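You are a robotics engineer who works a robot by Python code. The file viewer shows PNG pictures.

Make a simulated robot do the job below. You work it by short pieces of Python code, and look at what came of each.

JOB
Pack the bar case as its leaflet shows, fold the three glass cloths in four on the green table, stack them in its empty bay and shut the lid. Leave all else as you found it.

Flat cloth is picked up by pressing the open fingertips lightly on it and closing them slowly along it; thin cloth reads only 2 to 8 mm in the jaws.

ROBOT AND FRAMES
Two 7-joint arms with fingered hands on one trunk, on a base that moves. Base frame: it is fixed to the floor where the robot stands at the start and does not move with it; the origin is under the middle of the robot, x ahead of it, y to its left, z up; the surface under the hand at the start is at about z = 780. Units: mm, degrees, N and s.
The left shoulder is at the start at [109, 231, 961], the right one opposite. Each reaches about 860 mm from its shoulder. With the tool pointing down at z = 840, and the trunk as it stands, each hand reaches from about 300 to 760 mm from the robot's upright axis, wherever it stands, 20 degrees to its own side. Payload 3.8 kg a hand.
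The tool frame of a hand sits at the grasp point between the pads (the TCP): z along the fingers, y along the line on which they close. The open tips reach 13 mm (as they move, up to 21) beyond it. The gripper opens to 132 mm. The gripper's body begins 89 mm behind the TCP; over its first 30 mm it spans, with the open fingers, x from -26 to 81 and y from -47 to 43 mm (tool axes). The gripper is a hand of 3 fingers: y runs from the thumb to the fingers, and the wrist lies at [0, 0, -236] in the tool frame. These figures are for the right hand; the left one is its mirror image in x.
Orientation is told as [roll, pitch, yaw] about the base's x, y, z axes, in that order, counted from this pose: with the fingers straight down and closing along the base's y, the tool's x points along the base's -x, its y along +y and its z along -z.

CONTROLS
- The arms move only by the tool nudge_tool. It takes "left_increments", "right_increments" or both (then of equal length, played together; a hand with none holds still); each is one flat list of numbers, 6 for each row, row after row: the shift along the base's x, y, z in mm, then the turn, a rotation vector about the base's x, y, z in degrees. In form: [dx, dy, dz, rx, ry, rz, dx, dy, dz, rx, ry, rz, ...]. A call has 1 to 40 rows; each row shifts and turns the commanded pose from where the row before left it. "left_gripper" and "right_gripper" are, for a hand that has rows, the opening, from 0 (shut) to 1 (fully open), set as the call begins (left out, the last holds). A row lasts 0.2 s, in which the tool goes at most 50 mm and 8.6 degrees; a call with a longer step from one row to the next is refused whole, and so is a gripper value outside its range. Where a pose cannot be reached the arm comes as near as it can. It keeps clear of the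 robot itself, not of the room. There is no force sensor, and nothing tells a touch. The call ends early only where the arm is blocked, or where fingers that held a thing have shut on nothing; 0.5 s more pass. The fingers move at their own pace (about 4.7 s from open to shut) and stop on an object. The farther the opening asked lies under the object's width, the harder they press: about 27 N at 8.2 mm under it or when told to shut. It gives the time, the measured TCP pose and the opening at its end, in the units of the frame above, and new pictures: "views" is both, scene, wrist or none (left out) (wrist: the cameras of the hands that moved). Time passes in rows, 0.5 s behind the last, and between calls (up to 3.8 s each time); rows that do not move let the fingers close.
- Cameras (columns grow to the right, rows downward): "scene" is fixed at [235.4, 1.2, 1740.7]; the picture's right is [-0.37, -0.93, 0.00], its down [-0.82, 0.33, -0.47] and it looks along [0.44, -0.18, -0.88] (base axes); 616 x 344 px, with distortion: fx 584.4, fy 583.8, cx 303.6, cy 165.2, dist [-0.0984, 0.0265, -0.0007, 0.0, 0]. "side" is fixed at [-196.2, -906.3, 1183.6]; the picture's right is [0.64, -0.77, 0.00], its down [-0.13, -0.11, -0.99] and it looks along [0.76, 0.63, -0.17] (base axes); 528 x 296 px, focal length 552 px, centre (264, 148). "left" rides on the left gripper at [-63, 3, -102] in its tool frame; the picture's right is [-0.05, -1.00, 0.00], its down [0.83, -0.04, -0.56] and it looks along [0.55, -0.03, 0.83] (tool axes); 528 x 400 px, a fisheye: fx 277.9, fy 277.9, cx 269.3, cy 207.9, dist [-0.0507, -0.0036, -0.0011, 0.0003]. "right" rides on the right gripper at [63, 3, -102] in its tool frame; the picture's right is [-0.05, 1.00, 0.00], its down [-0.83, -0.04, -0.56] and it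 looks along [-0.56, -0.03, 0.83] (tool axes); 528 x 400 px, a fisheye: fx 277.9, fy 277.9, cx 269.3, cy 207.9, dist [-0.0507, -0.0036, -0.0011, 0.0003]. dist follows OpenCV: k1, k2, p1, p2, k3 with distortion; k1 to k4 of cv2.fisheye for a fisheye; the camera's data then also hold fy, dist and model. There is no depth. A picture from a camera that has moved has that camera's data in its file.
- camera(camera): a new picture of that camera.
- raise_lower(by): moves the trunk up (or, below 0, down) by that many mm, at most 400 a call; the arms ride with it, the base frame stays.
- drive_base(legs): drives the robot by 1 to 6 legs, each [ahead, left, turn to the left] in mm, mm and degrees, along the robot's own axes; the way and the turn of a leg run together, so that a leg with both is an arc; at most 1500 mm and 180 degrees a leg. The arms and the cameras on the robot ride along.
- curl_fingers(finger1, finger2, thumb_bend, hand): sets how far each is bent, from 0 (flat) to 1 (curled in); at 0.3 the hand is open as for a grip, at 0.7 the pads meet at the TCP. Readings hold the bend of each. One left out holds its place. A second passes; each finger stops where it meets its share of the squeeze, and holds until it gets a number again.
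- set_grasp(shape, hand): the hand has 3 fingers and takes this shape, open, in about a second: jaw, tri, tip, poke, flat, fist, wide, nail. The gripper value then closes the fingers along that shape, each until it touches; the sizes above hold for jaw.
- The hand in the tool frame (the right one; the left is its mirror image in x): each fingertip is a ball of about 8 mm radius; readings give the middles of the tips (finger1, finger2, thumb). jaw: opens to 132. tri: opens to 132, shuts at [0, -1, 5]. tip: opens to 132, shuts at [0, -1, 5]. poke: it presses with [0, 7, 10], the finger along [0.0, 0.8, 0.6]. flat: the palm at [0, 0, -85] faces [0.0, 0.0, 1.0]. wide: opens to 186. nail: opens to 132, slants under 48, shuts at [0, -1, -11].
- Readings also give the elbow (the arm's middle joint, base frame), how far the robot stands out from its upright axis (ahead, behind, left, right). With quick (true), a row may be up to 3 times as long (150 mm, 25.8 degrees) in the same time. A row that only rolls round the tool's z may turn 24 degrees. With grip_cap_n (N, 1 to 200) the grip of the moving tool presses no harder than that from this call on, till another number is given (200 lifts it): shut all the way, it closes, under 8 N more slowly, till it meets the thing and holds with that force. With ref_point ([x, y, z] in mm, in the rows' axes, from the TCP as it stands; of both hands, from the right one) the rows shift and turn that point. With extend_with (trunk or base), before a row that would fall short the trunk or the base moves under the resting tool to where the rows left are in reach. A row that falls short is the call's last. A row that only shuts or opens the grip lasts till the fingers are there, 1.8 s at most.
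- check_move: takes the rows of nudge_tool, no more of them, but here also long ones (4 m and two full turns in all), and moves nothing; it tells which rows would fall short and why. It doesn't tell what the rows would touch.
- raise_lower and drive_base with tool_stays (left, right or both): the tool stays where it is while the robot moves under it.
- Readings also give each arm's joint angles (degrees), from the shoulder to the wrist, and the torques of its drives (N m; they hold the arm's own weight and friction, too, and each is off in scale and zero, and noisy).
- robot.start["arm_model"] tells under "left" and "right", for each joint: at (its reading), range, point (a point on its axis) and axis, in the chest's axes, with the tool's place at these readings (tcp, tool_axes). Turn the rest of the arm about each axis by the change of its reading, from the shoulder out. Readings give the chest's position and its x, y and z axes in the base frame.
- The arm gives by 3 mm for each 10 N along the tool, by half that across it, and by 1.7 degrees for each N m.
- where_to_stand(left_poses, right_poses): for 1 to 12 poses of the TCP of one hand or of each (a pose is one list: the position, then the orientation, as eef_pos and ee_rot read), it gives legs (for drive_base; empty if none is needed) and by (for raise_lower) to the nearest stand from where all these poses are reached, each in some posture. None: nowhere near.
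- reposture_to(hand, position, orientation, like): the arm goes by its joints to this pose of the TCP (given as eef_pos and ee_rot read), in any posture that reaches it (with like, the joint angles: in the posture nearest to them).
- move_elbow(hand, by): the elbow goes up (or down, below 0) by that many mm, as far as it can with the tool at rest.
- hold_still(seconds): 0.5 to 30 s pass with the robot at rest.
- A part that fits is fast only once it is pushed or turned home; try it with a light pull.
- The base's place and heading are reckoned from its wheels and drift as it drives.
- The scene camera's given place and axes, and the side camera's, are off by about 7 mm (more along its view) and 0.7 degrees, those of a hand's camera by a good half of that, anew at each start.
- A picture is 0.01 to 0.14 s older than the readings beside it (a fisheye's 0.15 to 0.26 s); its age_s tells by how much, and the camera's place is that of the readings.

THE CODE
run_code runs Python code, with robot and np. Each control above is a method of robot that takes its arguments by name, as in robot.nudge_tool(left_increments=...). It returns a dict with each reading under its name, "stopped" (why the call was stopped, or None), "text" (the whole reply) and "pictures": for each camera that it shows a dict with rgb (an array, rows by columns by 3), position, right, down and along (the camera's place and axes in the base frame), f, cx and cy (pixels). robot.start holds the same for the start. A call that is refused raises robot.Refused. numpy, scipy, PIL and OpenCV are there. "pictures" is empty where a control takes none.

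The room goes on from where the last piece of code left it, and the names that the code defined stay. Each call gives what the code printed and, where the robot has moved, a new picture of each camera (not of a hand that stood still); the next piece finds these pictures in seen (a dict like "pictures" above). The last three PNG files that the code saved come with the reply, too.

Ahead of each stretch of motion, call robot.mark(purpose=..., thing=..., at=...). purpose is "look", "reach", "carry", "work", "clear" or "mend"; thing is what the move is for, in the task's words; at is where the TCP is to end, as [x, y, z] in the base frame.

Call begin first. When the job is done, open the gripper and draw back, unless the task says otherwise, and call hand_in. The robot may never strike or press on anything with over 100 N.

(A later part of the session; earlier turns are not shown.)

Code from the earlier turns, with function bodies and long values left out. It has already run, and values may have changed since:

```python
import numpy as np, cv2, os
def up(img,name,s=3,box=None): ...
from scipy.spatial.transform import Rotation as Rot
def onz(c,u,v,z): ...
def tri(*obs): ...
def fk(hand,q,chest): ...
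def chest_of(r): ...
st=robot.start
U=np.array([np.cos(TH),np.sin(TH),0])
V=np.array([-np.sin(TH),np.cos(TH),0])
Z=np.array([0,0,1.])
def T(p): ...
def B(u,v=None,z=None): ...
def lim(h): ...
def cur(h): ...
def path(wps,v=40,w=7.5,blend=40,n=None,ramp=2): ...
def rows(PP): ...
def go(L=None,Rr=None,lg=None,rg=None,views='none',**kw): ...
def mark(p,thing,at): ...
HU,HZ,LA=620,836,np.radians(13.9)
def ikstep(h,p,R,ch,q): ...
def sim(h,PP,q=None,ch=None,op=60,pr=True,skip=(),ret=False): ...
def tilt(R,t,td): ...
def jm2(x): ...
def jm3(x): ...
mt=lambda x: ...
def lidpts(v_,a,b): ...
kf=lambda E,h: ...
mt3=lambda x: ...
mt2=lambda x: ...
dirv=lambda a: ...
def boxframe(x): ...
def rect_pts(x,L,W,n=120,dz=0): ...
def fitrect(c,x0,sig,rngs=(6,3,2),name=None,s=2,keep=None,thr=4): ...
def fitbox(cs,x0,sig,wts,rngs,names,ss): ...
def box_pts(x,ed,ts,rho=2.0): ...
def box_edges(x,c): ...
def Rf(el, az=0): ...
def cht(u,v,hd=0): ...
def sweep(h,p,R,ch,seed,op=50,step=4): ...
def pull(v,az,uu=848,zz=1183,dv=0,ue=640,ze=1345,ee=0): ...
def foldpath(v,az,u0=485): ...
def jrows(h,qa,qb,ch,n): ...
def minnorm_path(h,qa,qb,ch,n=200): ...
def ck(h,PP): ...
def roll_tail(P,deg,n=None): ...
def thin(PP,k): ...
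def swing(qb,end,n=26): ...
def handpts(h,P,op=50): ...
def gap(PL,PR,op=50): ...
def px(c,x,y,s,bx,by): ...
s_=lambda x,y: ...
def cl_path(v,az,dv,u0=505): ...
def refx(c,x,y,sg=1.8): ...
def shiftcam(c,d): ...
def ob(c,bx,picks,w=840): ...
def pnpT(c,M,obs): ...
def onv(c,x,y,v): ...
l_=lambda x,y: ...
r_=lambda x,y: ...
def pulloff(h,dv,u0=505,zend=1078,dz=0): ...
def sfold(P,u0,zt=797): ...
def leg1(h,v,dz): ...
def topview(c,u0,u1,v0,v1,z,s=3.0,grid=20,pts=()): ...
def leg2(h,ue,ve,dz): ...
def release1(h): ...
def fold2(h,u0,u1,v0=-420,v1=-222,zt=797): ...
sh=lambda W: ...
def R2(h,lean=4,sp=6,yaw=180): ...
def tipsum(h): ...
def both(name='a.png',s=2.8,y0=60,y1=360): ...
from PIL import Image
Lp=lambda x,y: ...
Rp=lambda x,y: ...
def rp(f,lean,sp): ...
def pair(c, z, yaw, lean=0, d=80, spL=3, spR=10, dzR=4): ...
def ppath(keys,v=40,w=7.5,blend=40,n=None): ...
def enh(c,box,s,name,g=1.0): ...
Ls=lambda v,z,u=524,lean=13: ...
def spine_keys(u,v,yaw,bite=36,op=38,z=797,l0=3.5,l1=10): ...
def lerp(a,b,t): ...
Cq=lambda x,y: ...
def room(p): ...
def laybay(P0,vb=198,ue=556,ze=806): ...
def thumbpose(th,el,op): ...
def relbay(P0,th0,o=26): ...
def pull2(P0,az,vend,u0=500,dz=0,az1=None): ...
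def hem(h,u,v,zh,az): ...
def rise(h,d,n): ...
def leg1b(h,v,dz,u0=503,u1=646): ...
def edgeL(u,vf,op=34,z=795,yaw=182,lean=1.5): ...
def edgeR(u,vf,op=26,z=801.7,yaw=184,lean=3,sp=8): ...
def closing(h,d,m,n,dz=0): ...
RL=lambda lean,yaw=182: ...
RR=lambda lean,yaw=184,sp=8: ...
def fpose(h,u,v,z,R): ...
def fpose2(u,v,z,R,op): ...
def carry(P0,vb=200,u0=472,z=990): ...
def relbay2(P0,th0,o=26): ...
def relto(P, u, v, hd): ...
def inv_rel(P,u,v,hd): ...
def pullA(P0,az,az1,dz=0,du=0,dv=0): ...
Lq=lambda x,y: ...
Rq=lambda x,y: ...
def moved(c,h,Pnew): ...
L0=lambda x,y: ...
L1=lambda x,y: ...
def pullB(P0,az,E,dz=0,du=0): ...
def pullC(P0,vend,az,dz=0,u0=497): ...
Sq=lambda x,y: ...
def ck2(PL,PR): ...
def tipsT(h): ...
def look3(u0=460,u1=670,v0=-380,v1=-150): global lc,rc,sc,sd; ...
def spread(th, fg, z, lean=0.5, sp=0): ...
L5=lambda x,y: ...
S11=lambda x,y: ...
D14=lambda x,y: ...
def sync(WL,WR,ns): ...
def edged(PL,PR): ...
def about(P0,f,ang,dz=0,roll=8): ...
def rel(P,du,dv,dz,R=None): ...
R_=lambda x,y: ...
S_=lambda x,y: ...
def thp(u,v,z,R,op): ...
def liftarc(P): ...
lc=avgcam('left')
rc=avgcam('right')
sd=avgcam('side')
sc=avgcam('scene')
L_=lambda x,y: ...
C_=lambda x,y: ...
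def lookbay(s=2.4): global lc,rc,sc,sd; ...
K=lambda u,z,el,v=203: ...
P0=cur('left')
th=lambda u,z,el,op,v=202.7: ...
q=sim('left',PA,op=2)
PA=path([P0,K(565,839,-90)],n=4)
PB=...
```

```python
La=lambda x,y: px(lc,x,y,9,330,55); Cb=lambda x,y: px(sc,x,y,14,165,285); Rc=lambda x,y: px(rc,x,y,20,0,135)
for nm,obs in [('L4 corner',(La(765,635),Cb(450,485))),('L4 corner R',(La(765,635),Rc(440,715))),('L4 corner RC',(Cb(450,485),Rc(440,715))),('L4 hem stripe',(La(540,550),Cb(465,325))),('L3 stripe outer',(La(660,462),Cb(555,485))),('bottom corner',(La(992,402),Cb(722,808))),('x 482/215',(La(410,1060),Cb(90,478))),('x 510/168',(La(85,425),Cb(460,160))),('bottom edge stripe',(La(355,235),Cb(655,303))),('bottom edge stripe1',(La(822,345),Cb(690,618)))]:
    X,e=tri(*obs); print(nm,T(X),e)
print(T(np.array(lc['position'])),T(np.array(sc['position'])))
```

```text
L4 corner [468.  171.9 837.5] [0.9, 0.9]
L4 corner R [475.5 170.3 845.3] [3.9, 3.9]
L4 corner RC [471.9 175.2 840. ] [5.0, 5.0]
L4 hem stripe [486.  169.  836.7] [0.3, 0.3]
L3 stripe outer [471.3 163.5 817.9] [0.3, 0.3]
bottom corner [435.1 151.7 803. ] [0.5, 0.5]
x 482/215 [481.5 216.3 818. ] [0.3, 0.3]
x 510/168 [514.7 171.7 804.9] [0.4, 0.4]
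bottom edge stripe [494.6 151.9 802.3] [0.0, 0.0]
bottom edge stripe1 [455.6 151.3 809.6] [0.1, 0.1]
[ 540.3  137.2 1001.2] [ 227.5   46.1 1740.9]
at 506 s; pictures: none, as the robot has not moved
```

```python
P0=cur('left'); op=38
tv=lambda u,v,z,el: thumbpose(B(u,v,z),el,op)
A1=path([P0,tv(484,210,852,-76),tv(477,206,829,-74)],n=6,blend=12)
A2=path([A1[-1],tv(476,192,827,-74),tv(474,175,826,-74),tv(471,160,821,-74),tv(468,146,815,-73),tv(467,138,814,-73)],n=8,blend=8)
A3=path([A2[-1],tv(468,136,845,-74),tv(490,150,910,-82)],n=6,blend=15)
PL=A1+A2[1:]+A3[1:]
sim('left',PL,op=38); print(robot.check_move(left_increments=rows(PL))['text'][:200])
for P in PL[5:16]: print(T(P[0]+P[1]@np.array([0,-28,4])),T(P[0]+P[1]@np.array([0,27,5])))
```

```text
left 20 rows err 0.0 q [ 109.   99. -120.  135.   81.  -57.   57.] elb [ 302.  340. 1294.] margin [61. 43. 23.  2. 81. 58. 85.] dq 12 {'table': (24, 'fing', 14), 'case': (17, 'fing', 14), 'blue': (32, 'fing', 16)}
every row is in reach
left fingertips at the last pose, as now bent (base frame): [[561.0, 27.0, 916.0], [566.0, 51.0, 916.0], [510.0, 50.0, 909.0]]
[478.9 207.1 835.2] [532.2 207.1 848.9]
[477. 206. 829.] [530.1 206.  843.2]
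[476.7 202.1 828.4] [529.9 202.1 842.6]
[476.1 194.3 827.4] [529.3 194.3 841.6]
[474.9 182.7 826.4] [528.  182.7 840.6]
[473.2 171.2 824.6] [526.3 171.2 838.8]
[471.  160.2 820.9] [524.1 160.2 835.2]
[468.7 149.4 816.5] [521.7 149.4 831.4]
[467.5 141.9 814.5] [520.4 141.9 829.6]
[467. 138. 814.] [519.9 138.  829.1]
[467.3 137.5 822.2] [520.2 137.5 837.1]
at 506 s; pictures: scene, side
```

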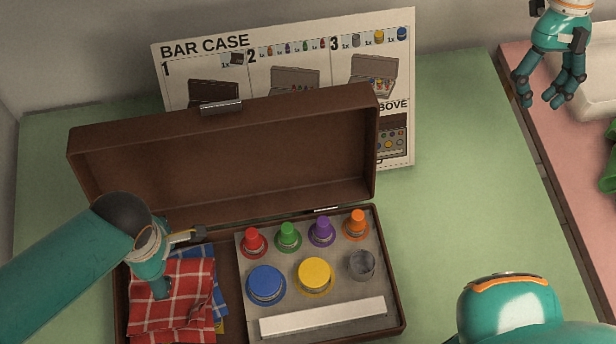

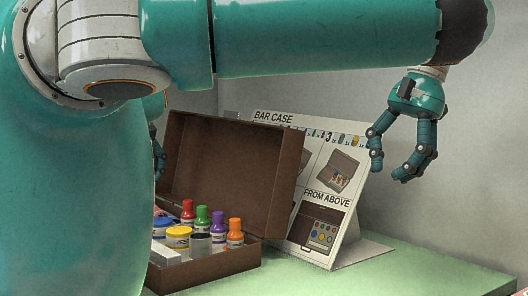

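```python
A3=path([A2[-1],tv(468,137,848,-75),tv(492,185,905,-84)],n=6,blend=15)
PL=A1+A2[1:]+A3[1:]
sim('left',PL,op=38)
mark('work','red cloth',A2[-1][0])
r=go(PL)
lookbay()
Image.fromarray(np.hstack([np.array(topview(c,400,630,90,310,z,s=3)) for c,z in((lc,815),(sc,815))])).save('c.png')
```

```text
left 20 rows err 0.0 q [ 108.  101. -121.  130.   85.  -57.   47.] elb [ 287.  345. 1291.] margin [62. 43. 23.  3. 79. 58. 85.] dq 14 {'table': (24, 'fing', 14), 'case': (17, 'fing', 14), 'blue': (33, 'fing', 15)}
t 510.4 stopped None
left T [519.4 185.4 911.7] rpy [6.1, 0.3, -101.5] w 38.6 q [99.9, 101.9, -112.4, 130.0, 84.6, -58.4, 46.9] elbowT [ 285.4  348.  1284. ]
chestT [ 174.2 -193.1 1182.2] bow 7.4 base [145.8, -225.3, -11.1] out [620.0, 280.0, 620.0, 460.0] travel [-479.0, 2.0]
   left off [-0.1  0.4 -0.2] [ 0.3 -0.2 -0. ]
at 510 s; pictures: scene, left, side, a.png, b.png, c.png
```

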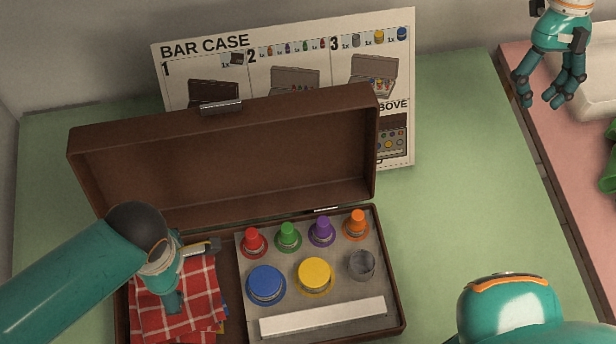

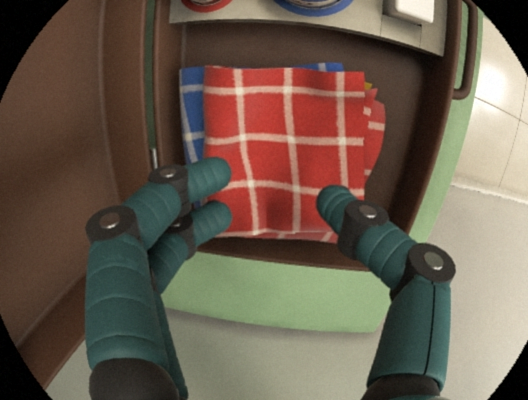

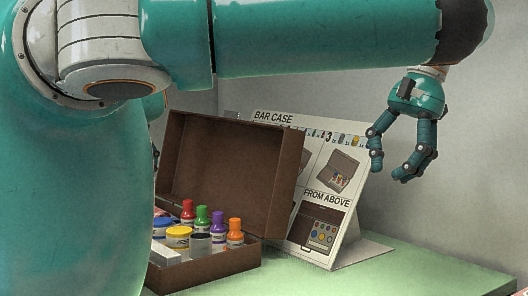

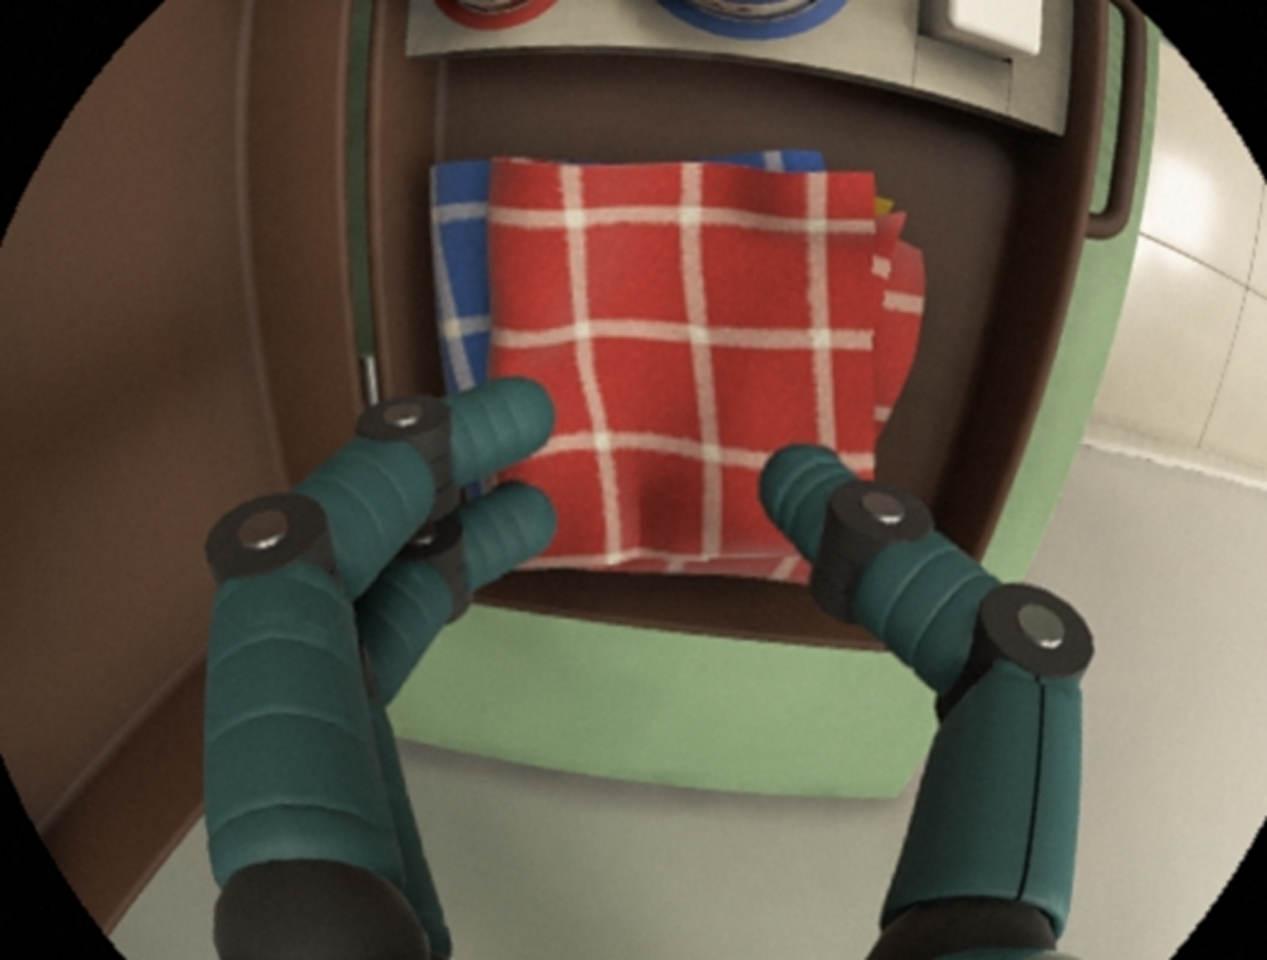

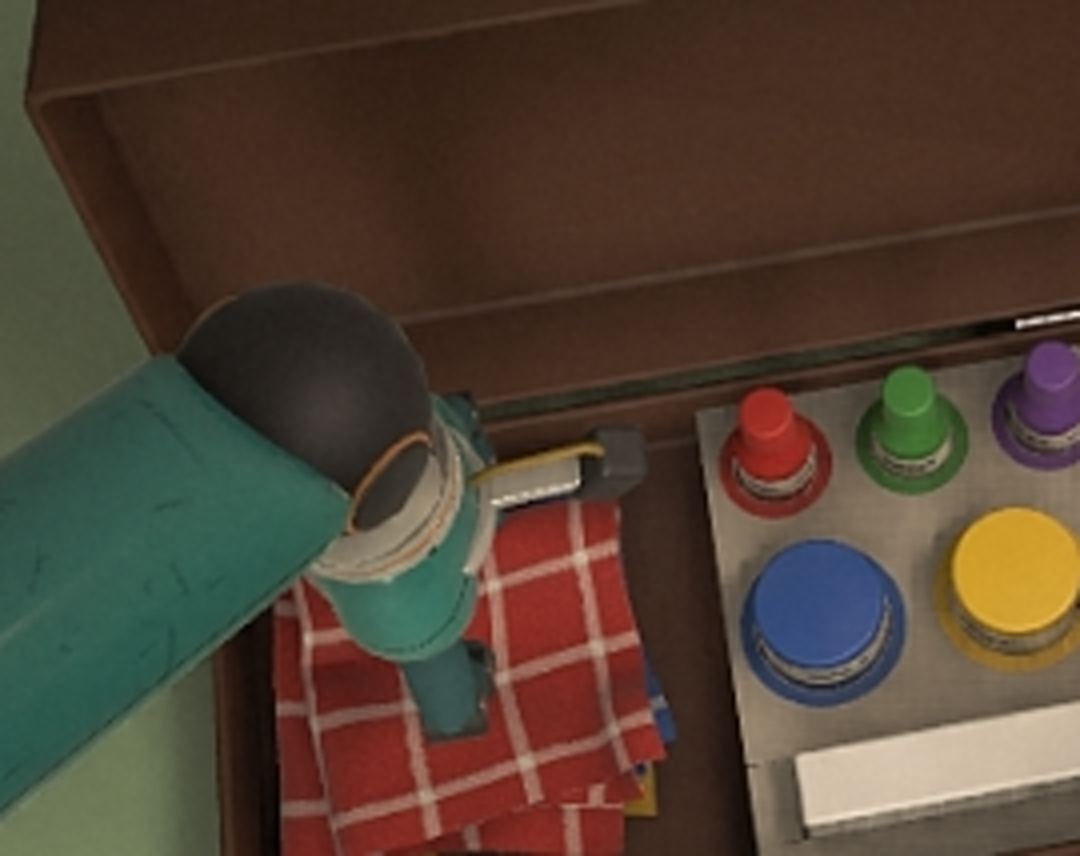

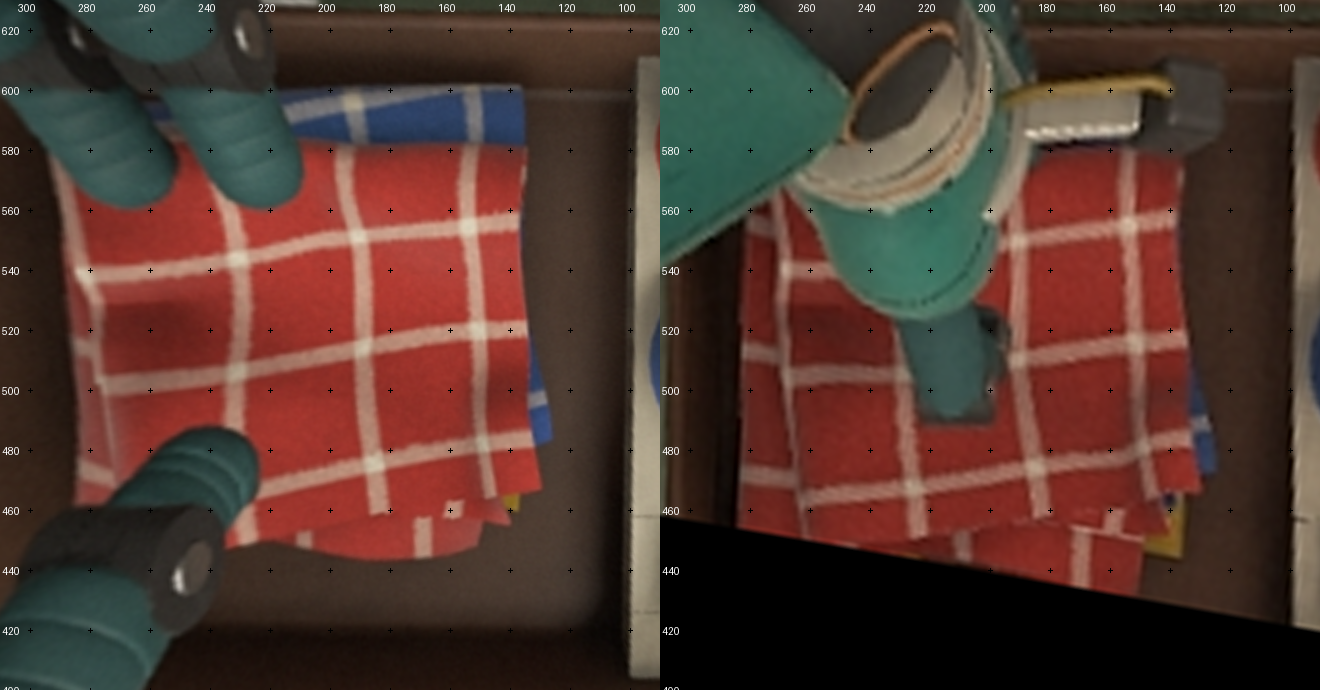

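```python
P0=cur('left'); op=38
A1=path([P0,tv(482,187,845,-79),tv(480,188,816,-79)],n=6,blend=12)
A2=path([A1[-1],tv(471,197,814,-79),tv(461,208,812.5,-80)],n=5,blend=5)
A3=path([A2[-1],tv(462,209,845,-80),tv(492,200,905,-84)],n=6,blend=15)
PL=A1+A2[1:]+A3[1:]
sim('left',PL,op=38); t=robot.check_move(left_increments=rows(PL))['text'][:200]; print(t)
assert 'every row' in t
mark('work','red cloth',A2[-1][0])
r=go(PL)
lookbay()
Image.fromarray(np.hstack([np.array(topview(c,400,630,90,310,z,s=3)) for c,z in((lc,812),(sc,815))])).save('c.png')
```

```text
left 17 rows err 0.0 q [ 101.  104. -114.  128.   86.  -58.   43.] elb [ 275.  349. 1285.] margin [ 69.  42.  26.  12.  78.  57. 109.] dq 7 {'table': (22, 'fing', 11), 'case': (15, 'fing', 11)}
every row is in reach
left fingertips at the last pose, as now bent (base frame): [[573.0, 75.0, 909.0], [578.0, 99.0, 909.0], [522.0, 98.0, 904.0]]
t 514.3 stopped None
left T [518.8 199.6 912.1] rpy [6.0, -0.3, -101.4] w 38.6 q [97.8, 103.5, -111.1, 128.2, 86.3, -57.9, 42.8] elbowT [ 273.7  349.6 1284. ]
chestT [ 173.  -193.1 1183.2] bow 7.1 base [145.8, -225.3, -11.1] out [620.0, 280.0, 620.0, 460.0] travel [-479.0, 2.0]
   left off [-0.6 -0.4  0.2] [-0.3  0.1  0.1]
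at 514 s; pictures: scene, left, side, a.png, b.png, c.png
```

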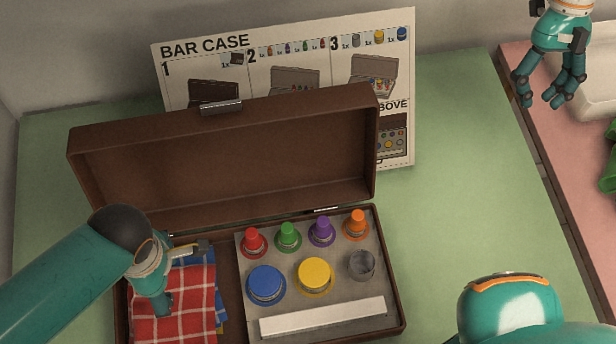

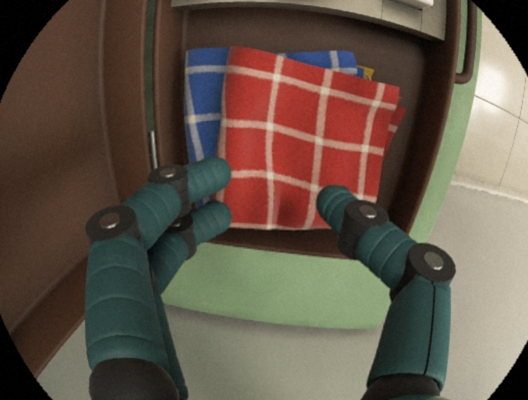

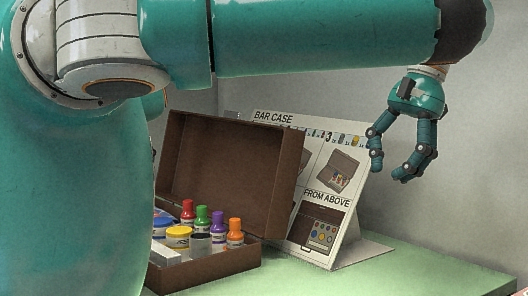

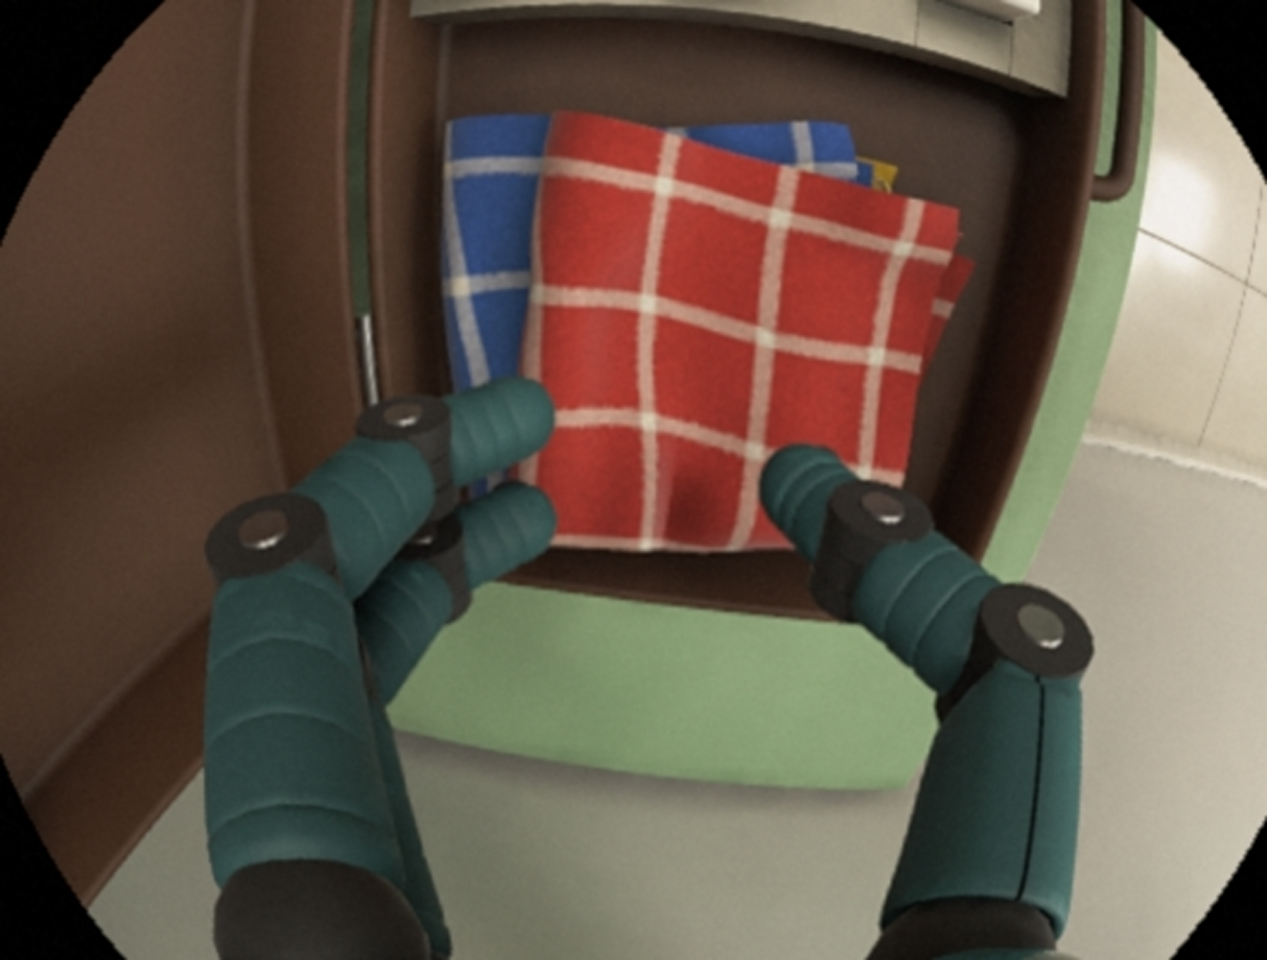

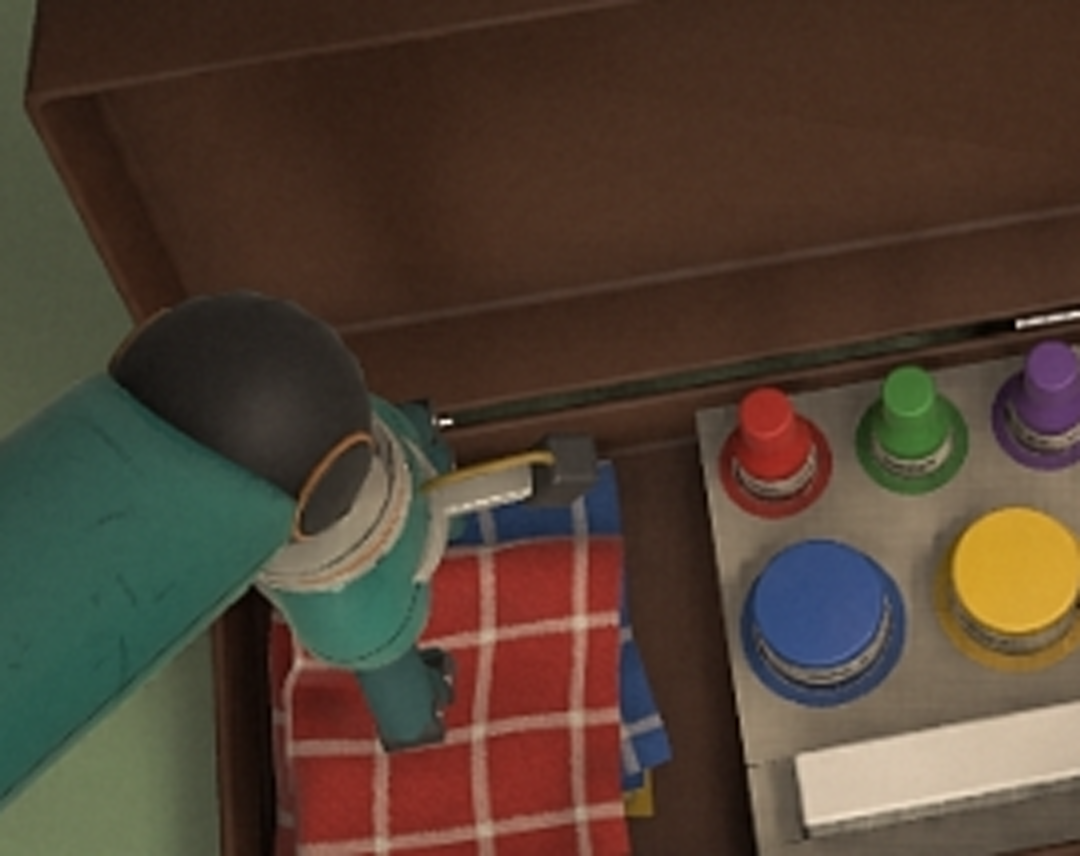

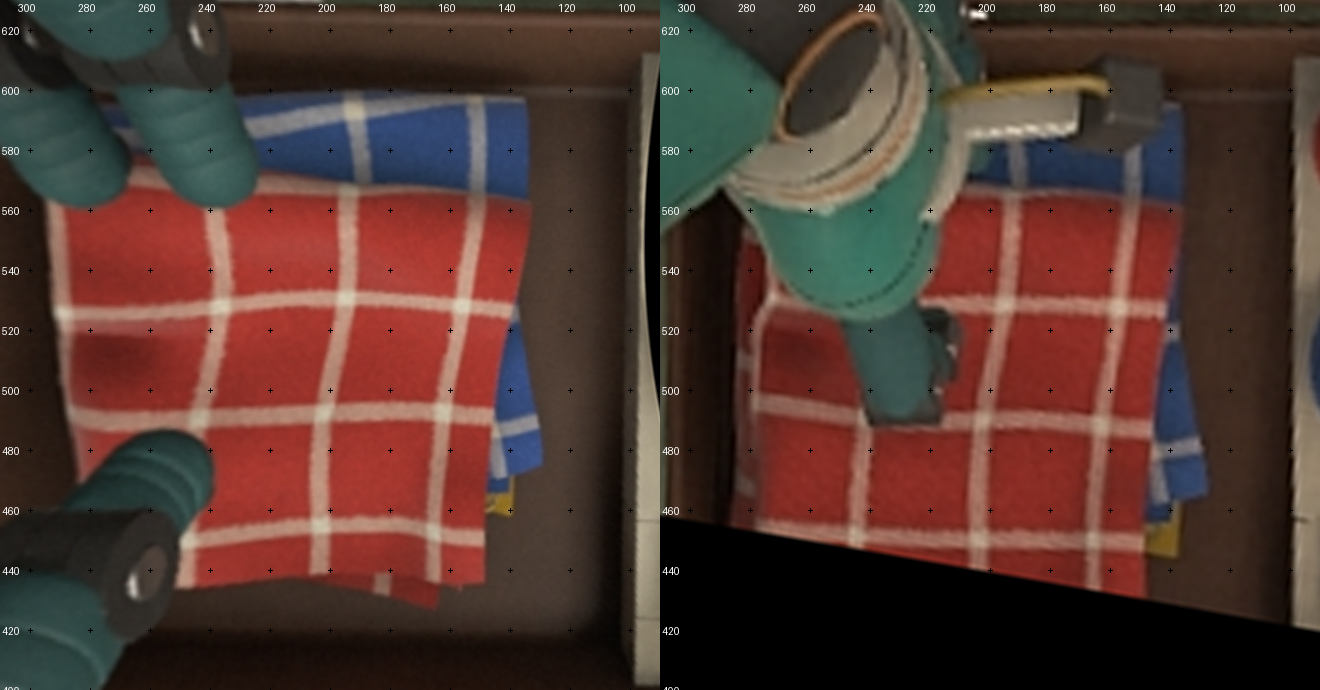

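```python
Ca=lambda x,y: px(sc,x,y,10,170,80); Sa=lambda x,y: px(sd,x,y,10,170,90)
for nm,obs in [('tab top left near',(Ca(303,287),Sa(541,205))),('tab top right near',(Ca(712,220),Sa(686,224)))]:
    X,e=tri(*obs); print(nm,T(X),e)
print('base line',[T(onz(*Ca(x,y),1038)) for x,y in((318,362),(722,300))])
print('top back',[T(onz(*Ca(x,y),1060)) for x,y in((296,255),(695,190))])
print(HU,HZ,np.degrees(LA))
q=np.array(st['left_joint angles'],float); pp,RR_,pts,ax=fk('left',q,chest_of(st)); print([T(p) for p in pts]); print(lim('left'))
up(sc['rgb'],'a.png',10,(170,80,270,140)); up(sd['rgb'],'b.png',10,(170,90,270,150))
```

```text
tab top left near [ 705.1  107.4 1056.8] [0.0, 0.0]
tab top right near [ 704.3   49.4 1057.5] [0.6, 0.6]
base line [array([ 704.9,  108.3, 1038. ]), array([ 704.4,   49.7, 1038. ])]
top back [array([ 708.4,  107.6, 1060. ]), array([ 708.7,   50.8, 1060. ])]
620 836 13.9
[array([ 192.4,  -19.1, 1180.7]), array([ 215. ,   43.1, 1200.2]), array([ 224.5,  135.1, 1228.5]), array([ 274.4,  350. , 1284.2]), array([ 357.8,  317.4, 1240.5]), array([ 494.2,  200.5, 1147.2]), array([ 499.9,  200.2, 1092.5])]
(array([ -66.,  -23., -147.,    2., -164., -115., -172.]), array([170., 147., 147., 144., 164., 115., 172.]))
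at 514 s; pictures: a.png, b.png
```

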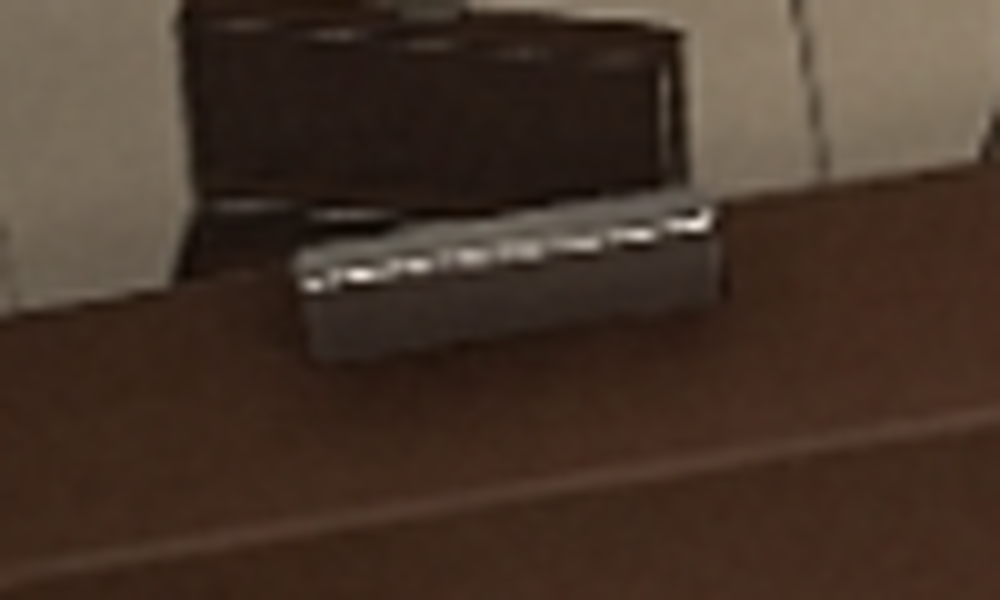

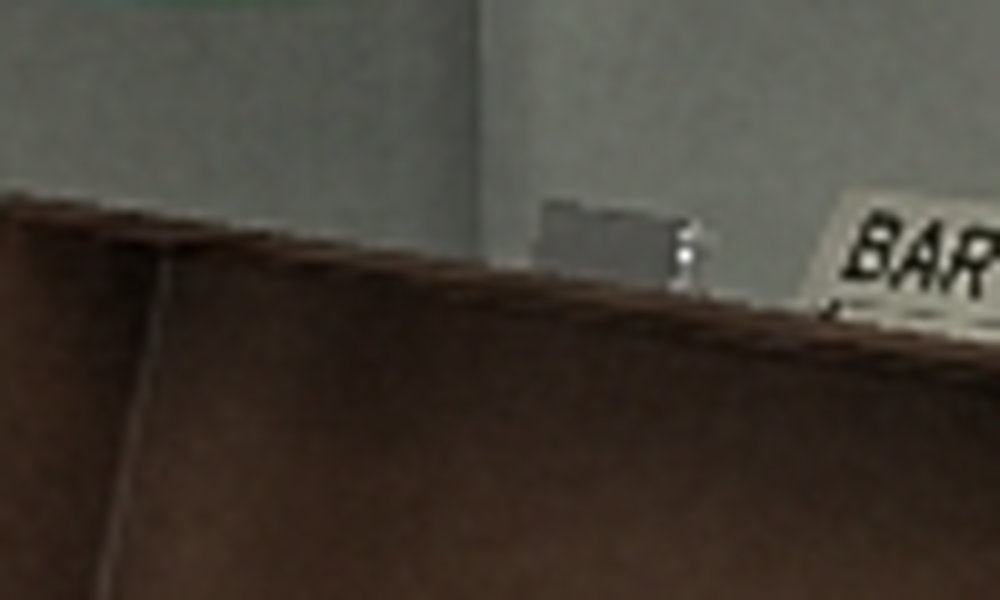

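```python
def lidax(phi):
    f=np.radians(phi); return -np.cos(f)*U+np.sin(f)*Z, np.sin(f)*U+np.cos(f)*Z
def lidpose(phi,al=0,be=0,s=227.5,t=33,v=79,H=(620,836),back=0):
    es,et=lidax(phi); a=np.radians(al)
    z=-es*np.cos(a)-V*np.sin(a); y=et; R=np.array([np.cross(y,z),y,z]).T
    R=Rot.from_rotvec(V*np.radians(-be)).as_matrix()@R   # be>0: fingers point less toward me
    c=B(H[0],v,H[1])+es*s+et*t
    return (c-R@np.array([0,-0.5,4.5+back]),R)
P=lidpose(103.9,0,15); print(T(P[0]),T(P[1][:,2]),T(P[1][:,1]))
q0=np.array(st['left_joint angles'],float); ch0=chest_of(st); P0=cur('left')
def runq(PP,q,ch):
    Q=[];E=[];em=0
    for a_,b_ in zip(PP[:-1],PP[1:]):
        for t in (0.5,1):
            p,R=lerp(a_,b_,t); q,e,pts=ikstep('left',p,R,ch,q)
        em=max(em,e); Q.append(q); E.append(T(pts[3]))
    return np.array(Q),np.array(E),em
lo,hi=lim('left')
for d in (0,100,150,200,250,300):
  for al,b0,b1 in ((0,0,0),(15,0,0),(15,15,-15),(20,20,-25),(55,-25,-25)):
    ch=(ch0[0]-U*d,ch0[1]); Ps=(P0[0]-U*d,P0[1])
    pre=path([Ps,(B(590-d/3,160,1100),lerp(Ps,lidpose(103.9,al,b0),0.6)[1]),lidpose(103.9,al,b0,back=45),lidpose(103.9,al,b0)])
    arc=[lidpose(f,al,b0+(b1-b0)*(1-f/103.9)) for f in np.linspace(103.9,0,21)]
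    Q1,E1,e1=runq(pre,q0,ch); Q,E,e=runq(arc,Q1[-1],ch)
    print(d,(al,b0,b1),'err %.1f %.1f'%(e1,e),'mg',np.minimum(Q-lo,hi-Q).min(0).round(0),'dq %.0f'%np.abs(np.diff(Q,axis=0)).max(),'qend',Q[-1].round(0),'elb end',E[-1].round(0),'vmax',E[:,1].max().round(0))
```

```text
[ 707.1   79.  1053.4] [ 0. -0. -1.] [ 1. -0.  0.]
0 (0, 0, 0) err 0.0 205.6 mg [12.  0.  0.  0. 44.  0.  0.] dq 159 qend [  21.   63. -116.  130.  -92. -110.  115.] elb end [ 255.  320. 1013.] vmax 352.0
0 (15, 0, 0) err 0.0 294.7 mg [10.  0.  0.  0.  0. 30. 68.] dq 76 qend [ 104.  146. -146.  144.  164.  -10. -104.] elb end [  37.  311. 1234.] vmax 361.0
0 (15, 15, -15) err 0.0 223.6 mg [10.  0.  0.  0.  0. 44. 72.] dq 51 qend [  99.  146. -146.  144.  164.   -9. -100.] elb end [  33.  307. 1248.] vmax 362.0
0 (20, 20, -25) err 0.0 165.7 mg [ 8.  0.  0.  0.  0. 49. 73.] dq 50 qend [  95.  146. -146.  144.  164.  -12.  -99.] elb end [  32.  304. 1259.] vmax 361.0
0 (55, -25, -25) err 31.2 141.5 mg [64.  6.  0.  8.  0. 10. 69.] dq 29 qend [  98.  141. -146.  136.  164.  -38. -103.] elb end [  59.  321. 1256.] vmax 357.0
100 (0, 0, 0) err 46.5 113.3 mg [26. 55.  0.  0. 47.  0. 34.] dq 36 qend [  43.   61. -122.  129.  -72. -111.  122.] elb end [ 249.  302. 1043.] vmax 322.0
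100 (15, 0, 0) err 50.0 70.4 mg [28. 32.  0.  0. 37. 12. 29.] dq 50 qend [  48.   70. -129.  126.  -82.  -97.  132.] elb end [ 245.  325. 1089.] vmax 358.0
100 (15, 15, -15) err 0.0 71.7 mg [28. 33.  0.  0. 39. 29. 30.] dq 44 qend [  58.   77. -135.  137.  -71.  -86.  134.] elb end [ 249.  336. 1142.] vmax 358.0
100 (20, 20, -25) err 0.0 49.8 mg [31. 29.  0.  0. 37. 43. 28.] dq 43 qend [  67.   87. -138.  141.  -68.  -68.  139.] elb end [ 226.  349. 1194.] vmax 359.0
100 (55, -25, -25) err 131.3 79.5 mg [41. 44. 72. 13.  2.  2. 95.] dq 30 qend [-24.  57.   1. 114. 137. -43. -77.] elb end [ -12.  316. 1027.] vmax 373.0
150 (0, 0, 0) err 100.2 523.5 mg [64. 29. 52.  0.  1. 14.  0.] dq 70 qend [  24.    6.   95.    2.   90. -100. -172.] elb end [144. 105. 876.] vmax 200.0
150 (15, 0, 0) err 103.4 457.5 mg [67. 40. 54.  0.  7. 12. 13.] dq 23 qend [  24.   17.   11.    2.  157. -101. -159.] elb end [174. 138. 895.] vmax 228.0
150 (15, 15, -15) err 32.1 28.6 mg [40. 43.  0.  0. 40. 27. 33.] dq 46 qend [  64.   77. -132.  134.  -64.  -80.  137.] elb end [ 213.  331. 1156.] vmax 350.0
150 (20, 20, -25) err 13.9 435.8 mg [68. 54. 55.  0. 15. 17. 45.] dq 15 qend [  30.   31.   -7.    2.  148.  -92. -127.] elb end [204. 197. 937.] vmax 230.0
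150 (55, -25, -25) err 179.8 130.2 mg [52. 50. 75. 17.  2.  7. 94.] dq 23 qend [-14.  62.  -7. 108. 143. -40. -78.] elb end [  -9.  331. 1029.] vmax 372.0
200 (0, 0, 0) err 152.3 102.3 mg [49. 55.  0.  0. 50.  8. 31.] dq 42 qend [  62.   58. -126.  123.  -53. -107.  134.] elb end [ 220.  272. 1087.] vmax 325.0
200 (15, 0, 0) err 156.0 105.8 mg [67. 48. 50.  2. 41. 18. 37.] dq 29 qend [ 37.  74. -96. 120. -76. -73. 135.] elb end [ 113.  339. 1089.] vmax 357.0
200 (15, 15, -15) err 85.3 421.8 mg [67. 46. 55.  0. 10. 24. 29.] dq 17 qend [  31.   23.    2.    2.  154.  -87. -143.] elb end [164. 160. 924.] vmax 212.0
200 (20, 20, -25) err 66.7 397.1 mg [69. 55. 57.  0. 17. 23. 51.] dq 12 qend [  37.   32.  -11.    2.  147.  -85. -121.] elb end [190. 192. 959.] vmax 212.0
200 (55, -25, -25) err 228.3 180.0 mg [63. 58. 77. 13. 11.  7. 96.] dq 25 qend [ -3.  62. -13. 102. 143. -40. -76.] elb end [ -11.  331. 1021.] vmax 366.0
250 (0, 0, 0) err 207.2 155.4 mg [64. 53. 41.  6. 56. 21. 43.] dq 30 qend [  52.   63. -106.  118.  -54.  -90.  129.] elb end [ 135.  296. 1075.] vmax 324.0
250 (15, 0, 0) err 209.1 159.4 mg [65. 54. 45.  7. 40. 20. 36.] dq 29 qend [ 37.  72. -88. 114. -72. -65. 136.] elb end [  71.  333. 1081.] vmax 352.0
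250 (15, 15, -15) err 140.2 102.1 mg [64. 54. 43. 11. 40. 33. 42.] dq 23 qend [ 44.  79. -89. 124. -53. -54. 130.] elb end [  74.  345. 1128.] vmax 351.0
250 (20, 20, -25) err 119.0 85.8 mg [68. 52. 44.  3. 36. 31. 47.] dq 31 qend [ 38.  84. -75. 125. -41. -35. 125.] elb end [  49.  356. 1145.] vmax 357.0
250 (55, -25, -25) err 279.7 232.0 mg [74. 66. 77. 13. 15. 11. 97.] dq 24 qend [  8.  61. -19.  94. 144. -41. -75.] elb end [ -14.  326. 1016.] vmax 354.0
300 (0, 0, 0) err 260.2 386.2 mg [66. 31. 53.  0.  1. 22.  0.] dq 86 qend [  41.    8.   94.    3.   93.  -78. -172.] elb end [ 84. 101. 918.] vmax 131.0
300 (15, 0, 0) err 264.5 333.0 mg [68. 42. 59.  0.  9. 23. 19.] dq 22 qend [  40.   19.   10.    2.  155.  -80. -153.] elb end [107. 129. 943.] vmax 175.0
300 (15, 15, -15) err 191.1 153.2 mg [64. 54. 40.  5. 39. 32. 44.] dq 37 qend [ 42.  75. -80. 117. -48. -46. 128.] elb end [  32.  337. 1110.] vmax 343.0
300 (20, 20, -25) err 171.0 137.9 mg [70. 59. 47.  9. 38. 37. 61.] dq 35 qend [ 32.  77. -60. 117. -27. -26. 111.] elb end [   3.  348. 1108.] vmax 350.0
300 (55, -25, -25) err 332.1 284.1 mg [80. 65. 77. 14. 17. 15. 98.] dq 20 qend [ 19.  59. -25.  84. 144. -44. -74.] elb end [ -17.  313. 1013.] vmax 337.0
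at 514 s; pictures: none, as the robot has not moved
```

```python
OP=64
def cage(phi,al,be,s=203,t=-9,v=268,H=(622,836),op=OP):
    es,et=lidax(phi); a=np.radians(al)
    z=-es*np.cos(a)-V*np.sin(a); y=et; R=np.array([np.cross(y,z),y,z]).T
    R=Rot.from_rotvec(V*np.radians(-be)).as_matrix()@R
    c=B(H[0],v,H[1])+es*s+et*t
    return (c-R@np.array([0,-(op/2+9),4]),R)
for v in (240,270):
  for al in (0,12,25):
    for b0,b1 in ((30,-30),(30,-45),(20,-55)):
        be=lambda f: b0+(b1-b0)*(1-f/103.9)
        S0=cage(103.9,al,b0,s=172,t=-10,v=v); pre=path([P0,(B(590,v-20,1075),lerp(P0,S0,0.8)[1]),(S0[0]+Z*60,S0[1]),S0])
        arc=[cage(f,al,be(f),s=172+32*min(1,(103.9-f)/70),v=v) for f in np.linspace(103.9,4,21)]
        Q1,E1,e1=runq(pre,q0,ch0); Q,E,e=runq(arc,Q1[-1],ch0)
        print(v,(al,b0,b1),'err %.1f %.1f'%(e1,e),'mg1',np.minimum(Q1-lo,hi-Q1).min().round(0),'mg',np.minimum(Q-lo,hi-Q).min(0).round(0),'dq %.0f'%np.abs(np.diff(Q,axis=0)).max(),'qend',Q[-1].round(0),'elb end',E[-1].round(0),'vmax',E[:,1].max().round(0))
```

```text
240 (0, 30, -30) err 0.0 29.5 mg1 16.0 mg [48.  0.  0.  0. 65. 53. 28.] dq 40 qend [  66.  114. -142.  140.  -69.  -56.  144.] elb end [ 196.  359. 1274.] vmax 359.0
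240 (0, 30, -45) err 0.0 17.4 mg1 16.0 mg [40.  0.  0.  0. 65. 52. 61.] dq 36 qend [  88.  127. -145.  142.  -30.  -28.  111.] elb end [ 131.  346. 1279.] vmax 354.0
240 (0, 20, -55) err 0.0 0.0 mg1 17.0 mg [ 52.   5.   2.   0.  58.  43. 104.] dq 22 qend [ 101.  130. -145.  141.   19.  -29.   68.] elb end [ 120.  346. 1261.] vmax 354.0
240 (12, 30, -30) err 0.0 64.1 mg1 16.0 mg [66.  0.  0.  4.  0. 57. 79.] dq 48 qend [ 101.  146. -146.  133.  164.   -5.  -93.] elb end [  35.  308. 1243.] vmax 354.0
240 (12, 30, -45) err 0.0 7.5 mg1 16.0 mg [ 66.   7.   0.   6.  48.  56. 125.] dq 38 qend [  98.  136. -146.  133.   31.   -1.   47.] elb end [  83.  332. 1261.] vmax 354.0
240 (12, 20, -55) err 0.0 0.0 mg1 17.0 mg [ 66.  12.   9.   8.  44.  45. 147.] dq 13 qend [  93.  129. -138.  133.   63.  -10.   25.] elb end [ 121.  344. 1275.] vmax 354.0
240 (25, 30, -30) err 0.0 62.0 mg1 17.0 mg [65.  0.  0. 16.  0. 55. 78.] dq 12 qend [ 104.  146. -146.  124.  164.  -25.  -94.] elb end [  37.  311. 1233.] vmax 355.0
240 (25, 30, -45) err 0.0 16.4 mg1 17.0 mg [64.  8.  0. 17.  0. 55. 89.] dq 15 qend [ 101.  135. -146.  123.  164.  -20.  -83.] elb end [  91.  337. 1255.] vmax 355.0
240 (25, 20, -55) err 0.0 0.0 mg1 17.0 mg [ 67.  15.   1.  20.  18.  43. 114.] dq 8 qend [ 103.  130. -146.  121.  146.  -21.  -58.] elb end [ 121.  347. 1258.] vmax 355.0
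270 (0, 30, -30) err 0.0 0.8 mg1 16.0 mg [64.  0.  0.  0. 63. 53. 21.] dq 34 qend [  69.  118. -143.  135.  -74.  -50.  151.] elb end [ 177.  354. 1283.] vmax 354.0
270 (0, 30, -45) err 0.0 0.0 mg1 16.0 mg [64.  3.  1.  2. 63. 52. 68.] dq 56 qend [  93.  132. -146.  137.  -25.  -19.  104.] elb end [ 101.  338. 1272.] vmax 354.0
270 (0, 20, -55) err 0.0 0.0 mg1 17.0 mg [ 64.  12.   4.   4.  57.  43. 117.] dq 11 qend [ 100.  133. -143.  137.   30.  -24.   55.] elb end [ 104.  341. 1260.] vmax 354.0
270 (12, 30, -30) err 0.0 59.4 mg1 17.0 mg [67.  0.  0. 10.  0. 55. 79.] dq 27 qend [ 103.  146. -146.  128.  164.  -10.  -93.] elb end [  36.  310. 1237.] vmax 354.0
270 (12, 30, -45) err 0.0 1.4 mg1 17.0 mg [66.  6.  0. 12.  2. 55. 88.] dq 49 qend [  99.  137. -146.  128.  162.   -4.  -84.] elb end [  81.  332. 1259.] vmax 354.0
270 (12, 20, -55) err 0.0 0.0 mg1 17.0 mg [ 67.  11.  13.  14.  42.  43. 158.] dq 7 qend [  88.  129. -134.  128.  103.   -8.  -14.] elb end [ 124.  343. 1283.] vmax 354.0
270 (25, 30, -30) err 0.0 59.2 mg1 17.0 mg [62.  0.  0. 22.  0. 52. 79.] dq 11 qend [ 106.  146. -146.  118.  164.  -30.  -93.] elb end [  39.  313. 1227.] vmax 355.0
270 (25, 30, -45) err 0.0 16.4 mg1 17.0 mg [62.  7.  0. 23.  0. 52. 89.] dq 14 qend [ 103.  136. -146.  117.  164.  -25.  -83.] elb end [  89.  337. 1252.] vmax 355.0
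270 (25, 20, -55) err 0.0 0.0 mg1 17.0 mg [ 66.  15.   1.  26.  14.  40. 109.] dq 8 qend [ 104.  130. -146.  115.  150.  -27.  -63.] elb end [ 119.  347. 1255.] vmax 355.0
at 514 s; pictures: none, as the robot has not moved
```

```python
def cageR(phi,ga,al=0,s=185,t=-9,v=-134,H=(625,840),op=60,ro=0):
    es,et=lidax(phi); a=np.radians(al); g=np.radians(ga)
    z0=V*np.cos(a)-es*np.sin(a)
    z=z0*np.cos(g)-et*np.sin(g); y=et*np.cos(g)+z0*np.sin(g); R=np.array([np.cross(y,z),y,z]).T
    R=Rot.from_rotvec(V*np.radians(ro)).as_matrix()@R
    c=B(H[0],v,H[1])+es*s+et*t
    return (c-R@np.array([0,-(op/2+9),4]),R)
def runq2(h,PP,q,ch):
    Q=[];E=[];em=0
    for a_,b_ in zip(PP[:-1],PP[1:]):
        for t in (0.5,1):
            p,R=lerp(a_,b_,t); q,e,pts=ikstep(h,p,R,ch,q)
        em=max(em,e); Q.append(q); E.append(T(pts[3]))
    return np.array(Q),np.array(E),em
qr=np.array(st['right_joint angles'],float); R0=cur('right'); lor,hir=lim('right'); print(lor,hir)
for g0,g1 in ((0,25),(-15,25),(0,35),(20,25)):
  for a0,a1 in ((0,0),(20,0),(20,20),(30,-15)):
    k=lambda f: 1-f/103.9
    S0=cageR(103.9,g0,a0); pre=path([R0,(S0[0]-S0[1][:,2]*70,S0[1]),S0])
    arc=[cageR(f,g0+(g1-g0)*k(f),a0+(a1-a0)*k(f)) for f in np.linspace(103.9,4,21)]
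    Q1,E1,e1=runq2('right',pre,qr,ch0); Q,E,e=runq2('right',arc,Q1[-1],ch0)
    print((g0,g1,a0,a1),len(pre),'err %.1f %.1f'%(e1,e),'mg1',np.minimum(Q1-lor,hir-Q1).min().round(0),'mg',np.minimum(Q-lor,hir-Q).min(0).round(0),'dq %.0f'%np.abs(np.diff(Q,axis=0)).max(),'q0',Q[0].round(0),'qend',Q[-1].round(0),'elb end',E[-1].round(0))
```

```text
[ -66.  -23. -147.    2. -164. -115. -172.] [170. 147. 147. 144. 164. 115. 172.]
(0, 25, 0, 0) 20 err 0.0 0.0 mg1 13.0 mg [ 91.  52.  97.  18.  35.  61. 142.] dq 6 q0 [ 48.  29. -33.  81. 129. -54.  21.] qend [ 25.  38. -50. 126.  71. -43. -30.] elb end [ 323. -605.  933.]
(0, 25, 20, 0) 19 err 0.0 0.0 mg1 13.0 mg [ 97.  60.  90.  17.  44.  60. 134.] dq 5 q0 [ 61.  37. -43.  83. 120. -55.  38.] qend [ 31.  43. -57. 127.  69. -35. -24.] elb end [ 350. -620.  960.]
(0, 25, 20, 20) 19 err 0.0 0.0 mg1 13.0 mg [ 94.  60.  83.   7.  44.  59. 133.] dq 7 q0 [ 61.  37. -44.  83. 120. -56.  39.] qend [ 28.  42. -64. 136.  19. -39.  22.] elb end [ 327. -617.  945.]
(0, 25, 30, -15) 18 err 0.0 0.0 mg1 13.0 mg [ 98.  61.  96.  25.  48.  56. 122.] dq 6 q0 [ 67.  38. -47.  83. 116. -59.  44.] qend [ 32.  38. -51. 118.  92. -50. -50.] elb end [ 359. -597.  948.]
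(-15, 25, 0, 0) 19 err 0.0 0.0 mg1 13.0 mg [ 90.  57.  99.  18.  47.  67. 136.] dq 6 q0 [ 43.  36. -37.  98. 116. -32.  36.] qend [ 24.  37. -48. 126.  72. -44. -32.] elb end [ 316. -603.  929.]
(-15, 25, 20, 0) 18 err 0.0 0.0 mg1 13.0 mg [ 99.  67.  88.  17.  60.  79. 114.] dq 6 q0 [ 60.  46. -49. 101. 104. -36.  58.] qend [ 33.  44. -59. 127.  69. -33. -24.] elb end [ 355. -624.  967.]
(-15, 25, 20, 20) 18 err 0.0 0.0 mg1 13.0 mg [ 95.  66.  81.   6.  60.  78. 114.] dq 6 q0 [ 60.  46. -50. 101. 104. -36.  58.] qend [ 29.  43. -66. 136.  17. -37.  26.] elb end [ 335. -621.  952.]
(-15, 25, 30, -15) 18 err 0.0 0.0 mg1 13.0 mg [ 98.  62.  94.  24.  57.  68. 107.] dq 9 q0 [ 67.  47. -53. 100. 100. -41.  65.] qend [ 33.  39. -52. 117.  94. -47. -51.] elb end [ 363. -601.  954.]
(0, 35, 0, 0) 20 err 0.0 0.0 mg1 13.0 mg [100.  52.  93.  16.  35.  58. 151.] dq 8 q0 [ 49.  29. -33.  80. 129. -54.  21.] qend [ 34.  37. -54. 128.  62. -51. -14.] elb end [ 366. -593.  950.]
(0, 35, 20, 0) 19 err 0.0 0.0 mg1 13.0 mg [105.  60.  87.  15.  43.  59. 135.] dq 6 q0 [ 61.  37. -43.  83. 121. -56.  37.] qend [ 39.  41. -60. 129.  60. -45.  -9.] elb end [ 387. -603.  973.]
(0, 35, 20, 20) 19 err 0.0 0.0 mg1 13.0 mg [104.  60.  80.   7.  44.  59. 134.] dq 7 q0 [ 62.  37. -44.  83. 120. -56.  38.] qend [ 38.  39. -67. 137.  24. -52.  29.] elb end [ 380. -596.  963.]
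(0, 35, 30, -15) 18 err 0.0 0.0 mg1 13.0 mg [103.  61.  91.  23.  47.  56. 128.] dq 6 q0 [ 67.  38. -47.  82. 117. -59.  44.] qend [ 41.  38. -56. 121.  82. -52. -34.] elb end [ 397. -589.  971.]
(20, 25, 0, 0) 22 err 0.0 0.0 mg1 13.0 mg [ 93.  43.  96.  18.  26.  33. 144.] dq 8 q0 [ 62.  20. -35.  50. 138. -82.   8.] qend [ 27.  39. -51. 126.  70. -43. -28.] elb end [ 330. -607.  938.]
(20, 25, 20, 0) 20 err 0.0 0.0 mg1 13.0 mg [ 98.  47.  90.  17.  33.  33. 149.] dq 10 q0 [ 70.  24. -43.  54. 131. -82.  21.] qend [ 32.  42. -57. 127.  68. -37. -23.] elb end [ 350. -618.  958.]
(20, 25, 20, 20) 20 err 0.0 0.0 mg1 13.0 mg [ 94.  47.  84.   6.  33.  33. 139.] dq 10 q0 [ 70.  24. -43.  54. 131. -82.  22.] qend [ 28.  41. -63. 136.  20. -40.  22.] elb end [ 330. -615.  944.]
(20, 25, 30, -15) 19 err 0.0 0.0 mg1 12.0 mg [ 96.  48.  96.  25.  35.  32. 124.] dq 11 q0 [ 74.  25. -47.  53. 129. -83.  27.] qend [ 33.  38. -51. 118.  91. -50. -48.] elb end [ 361. -596.  949.]
at 514 s; pictures: none, as the robot has not moved
```

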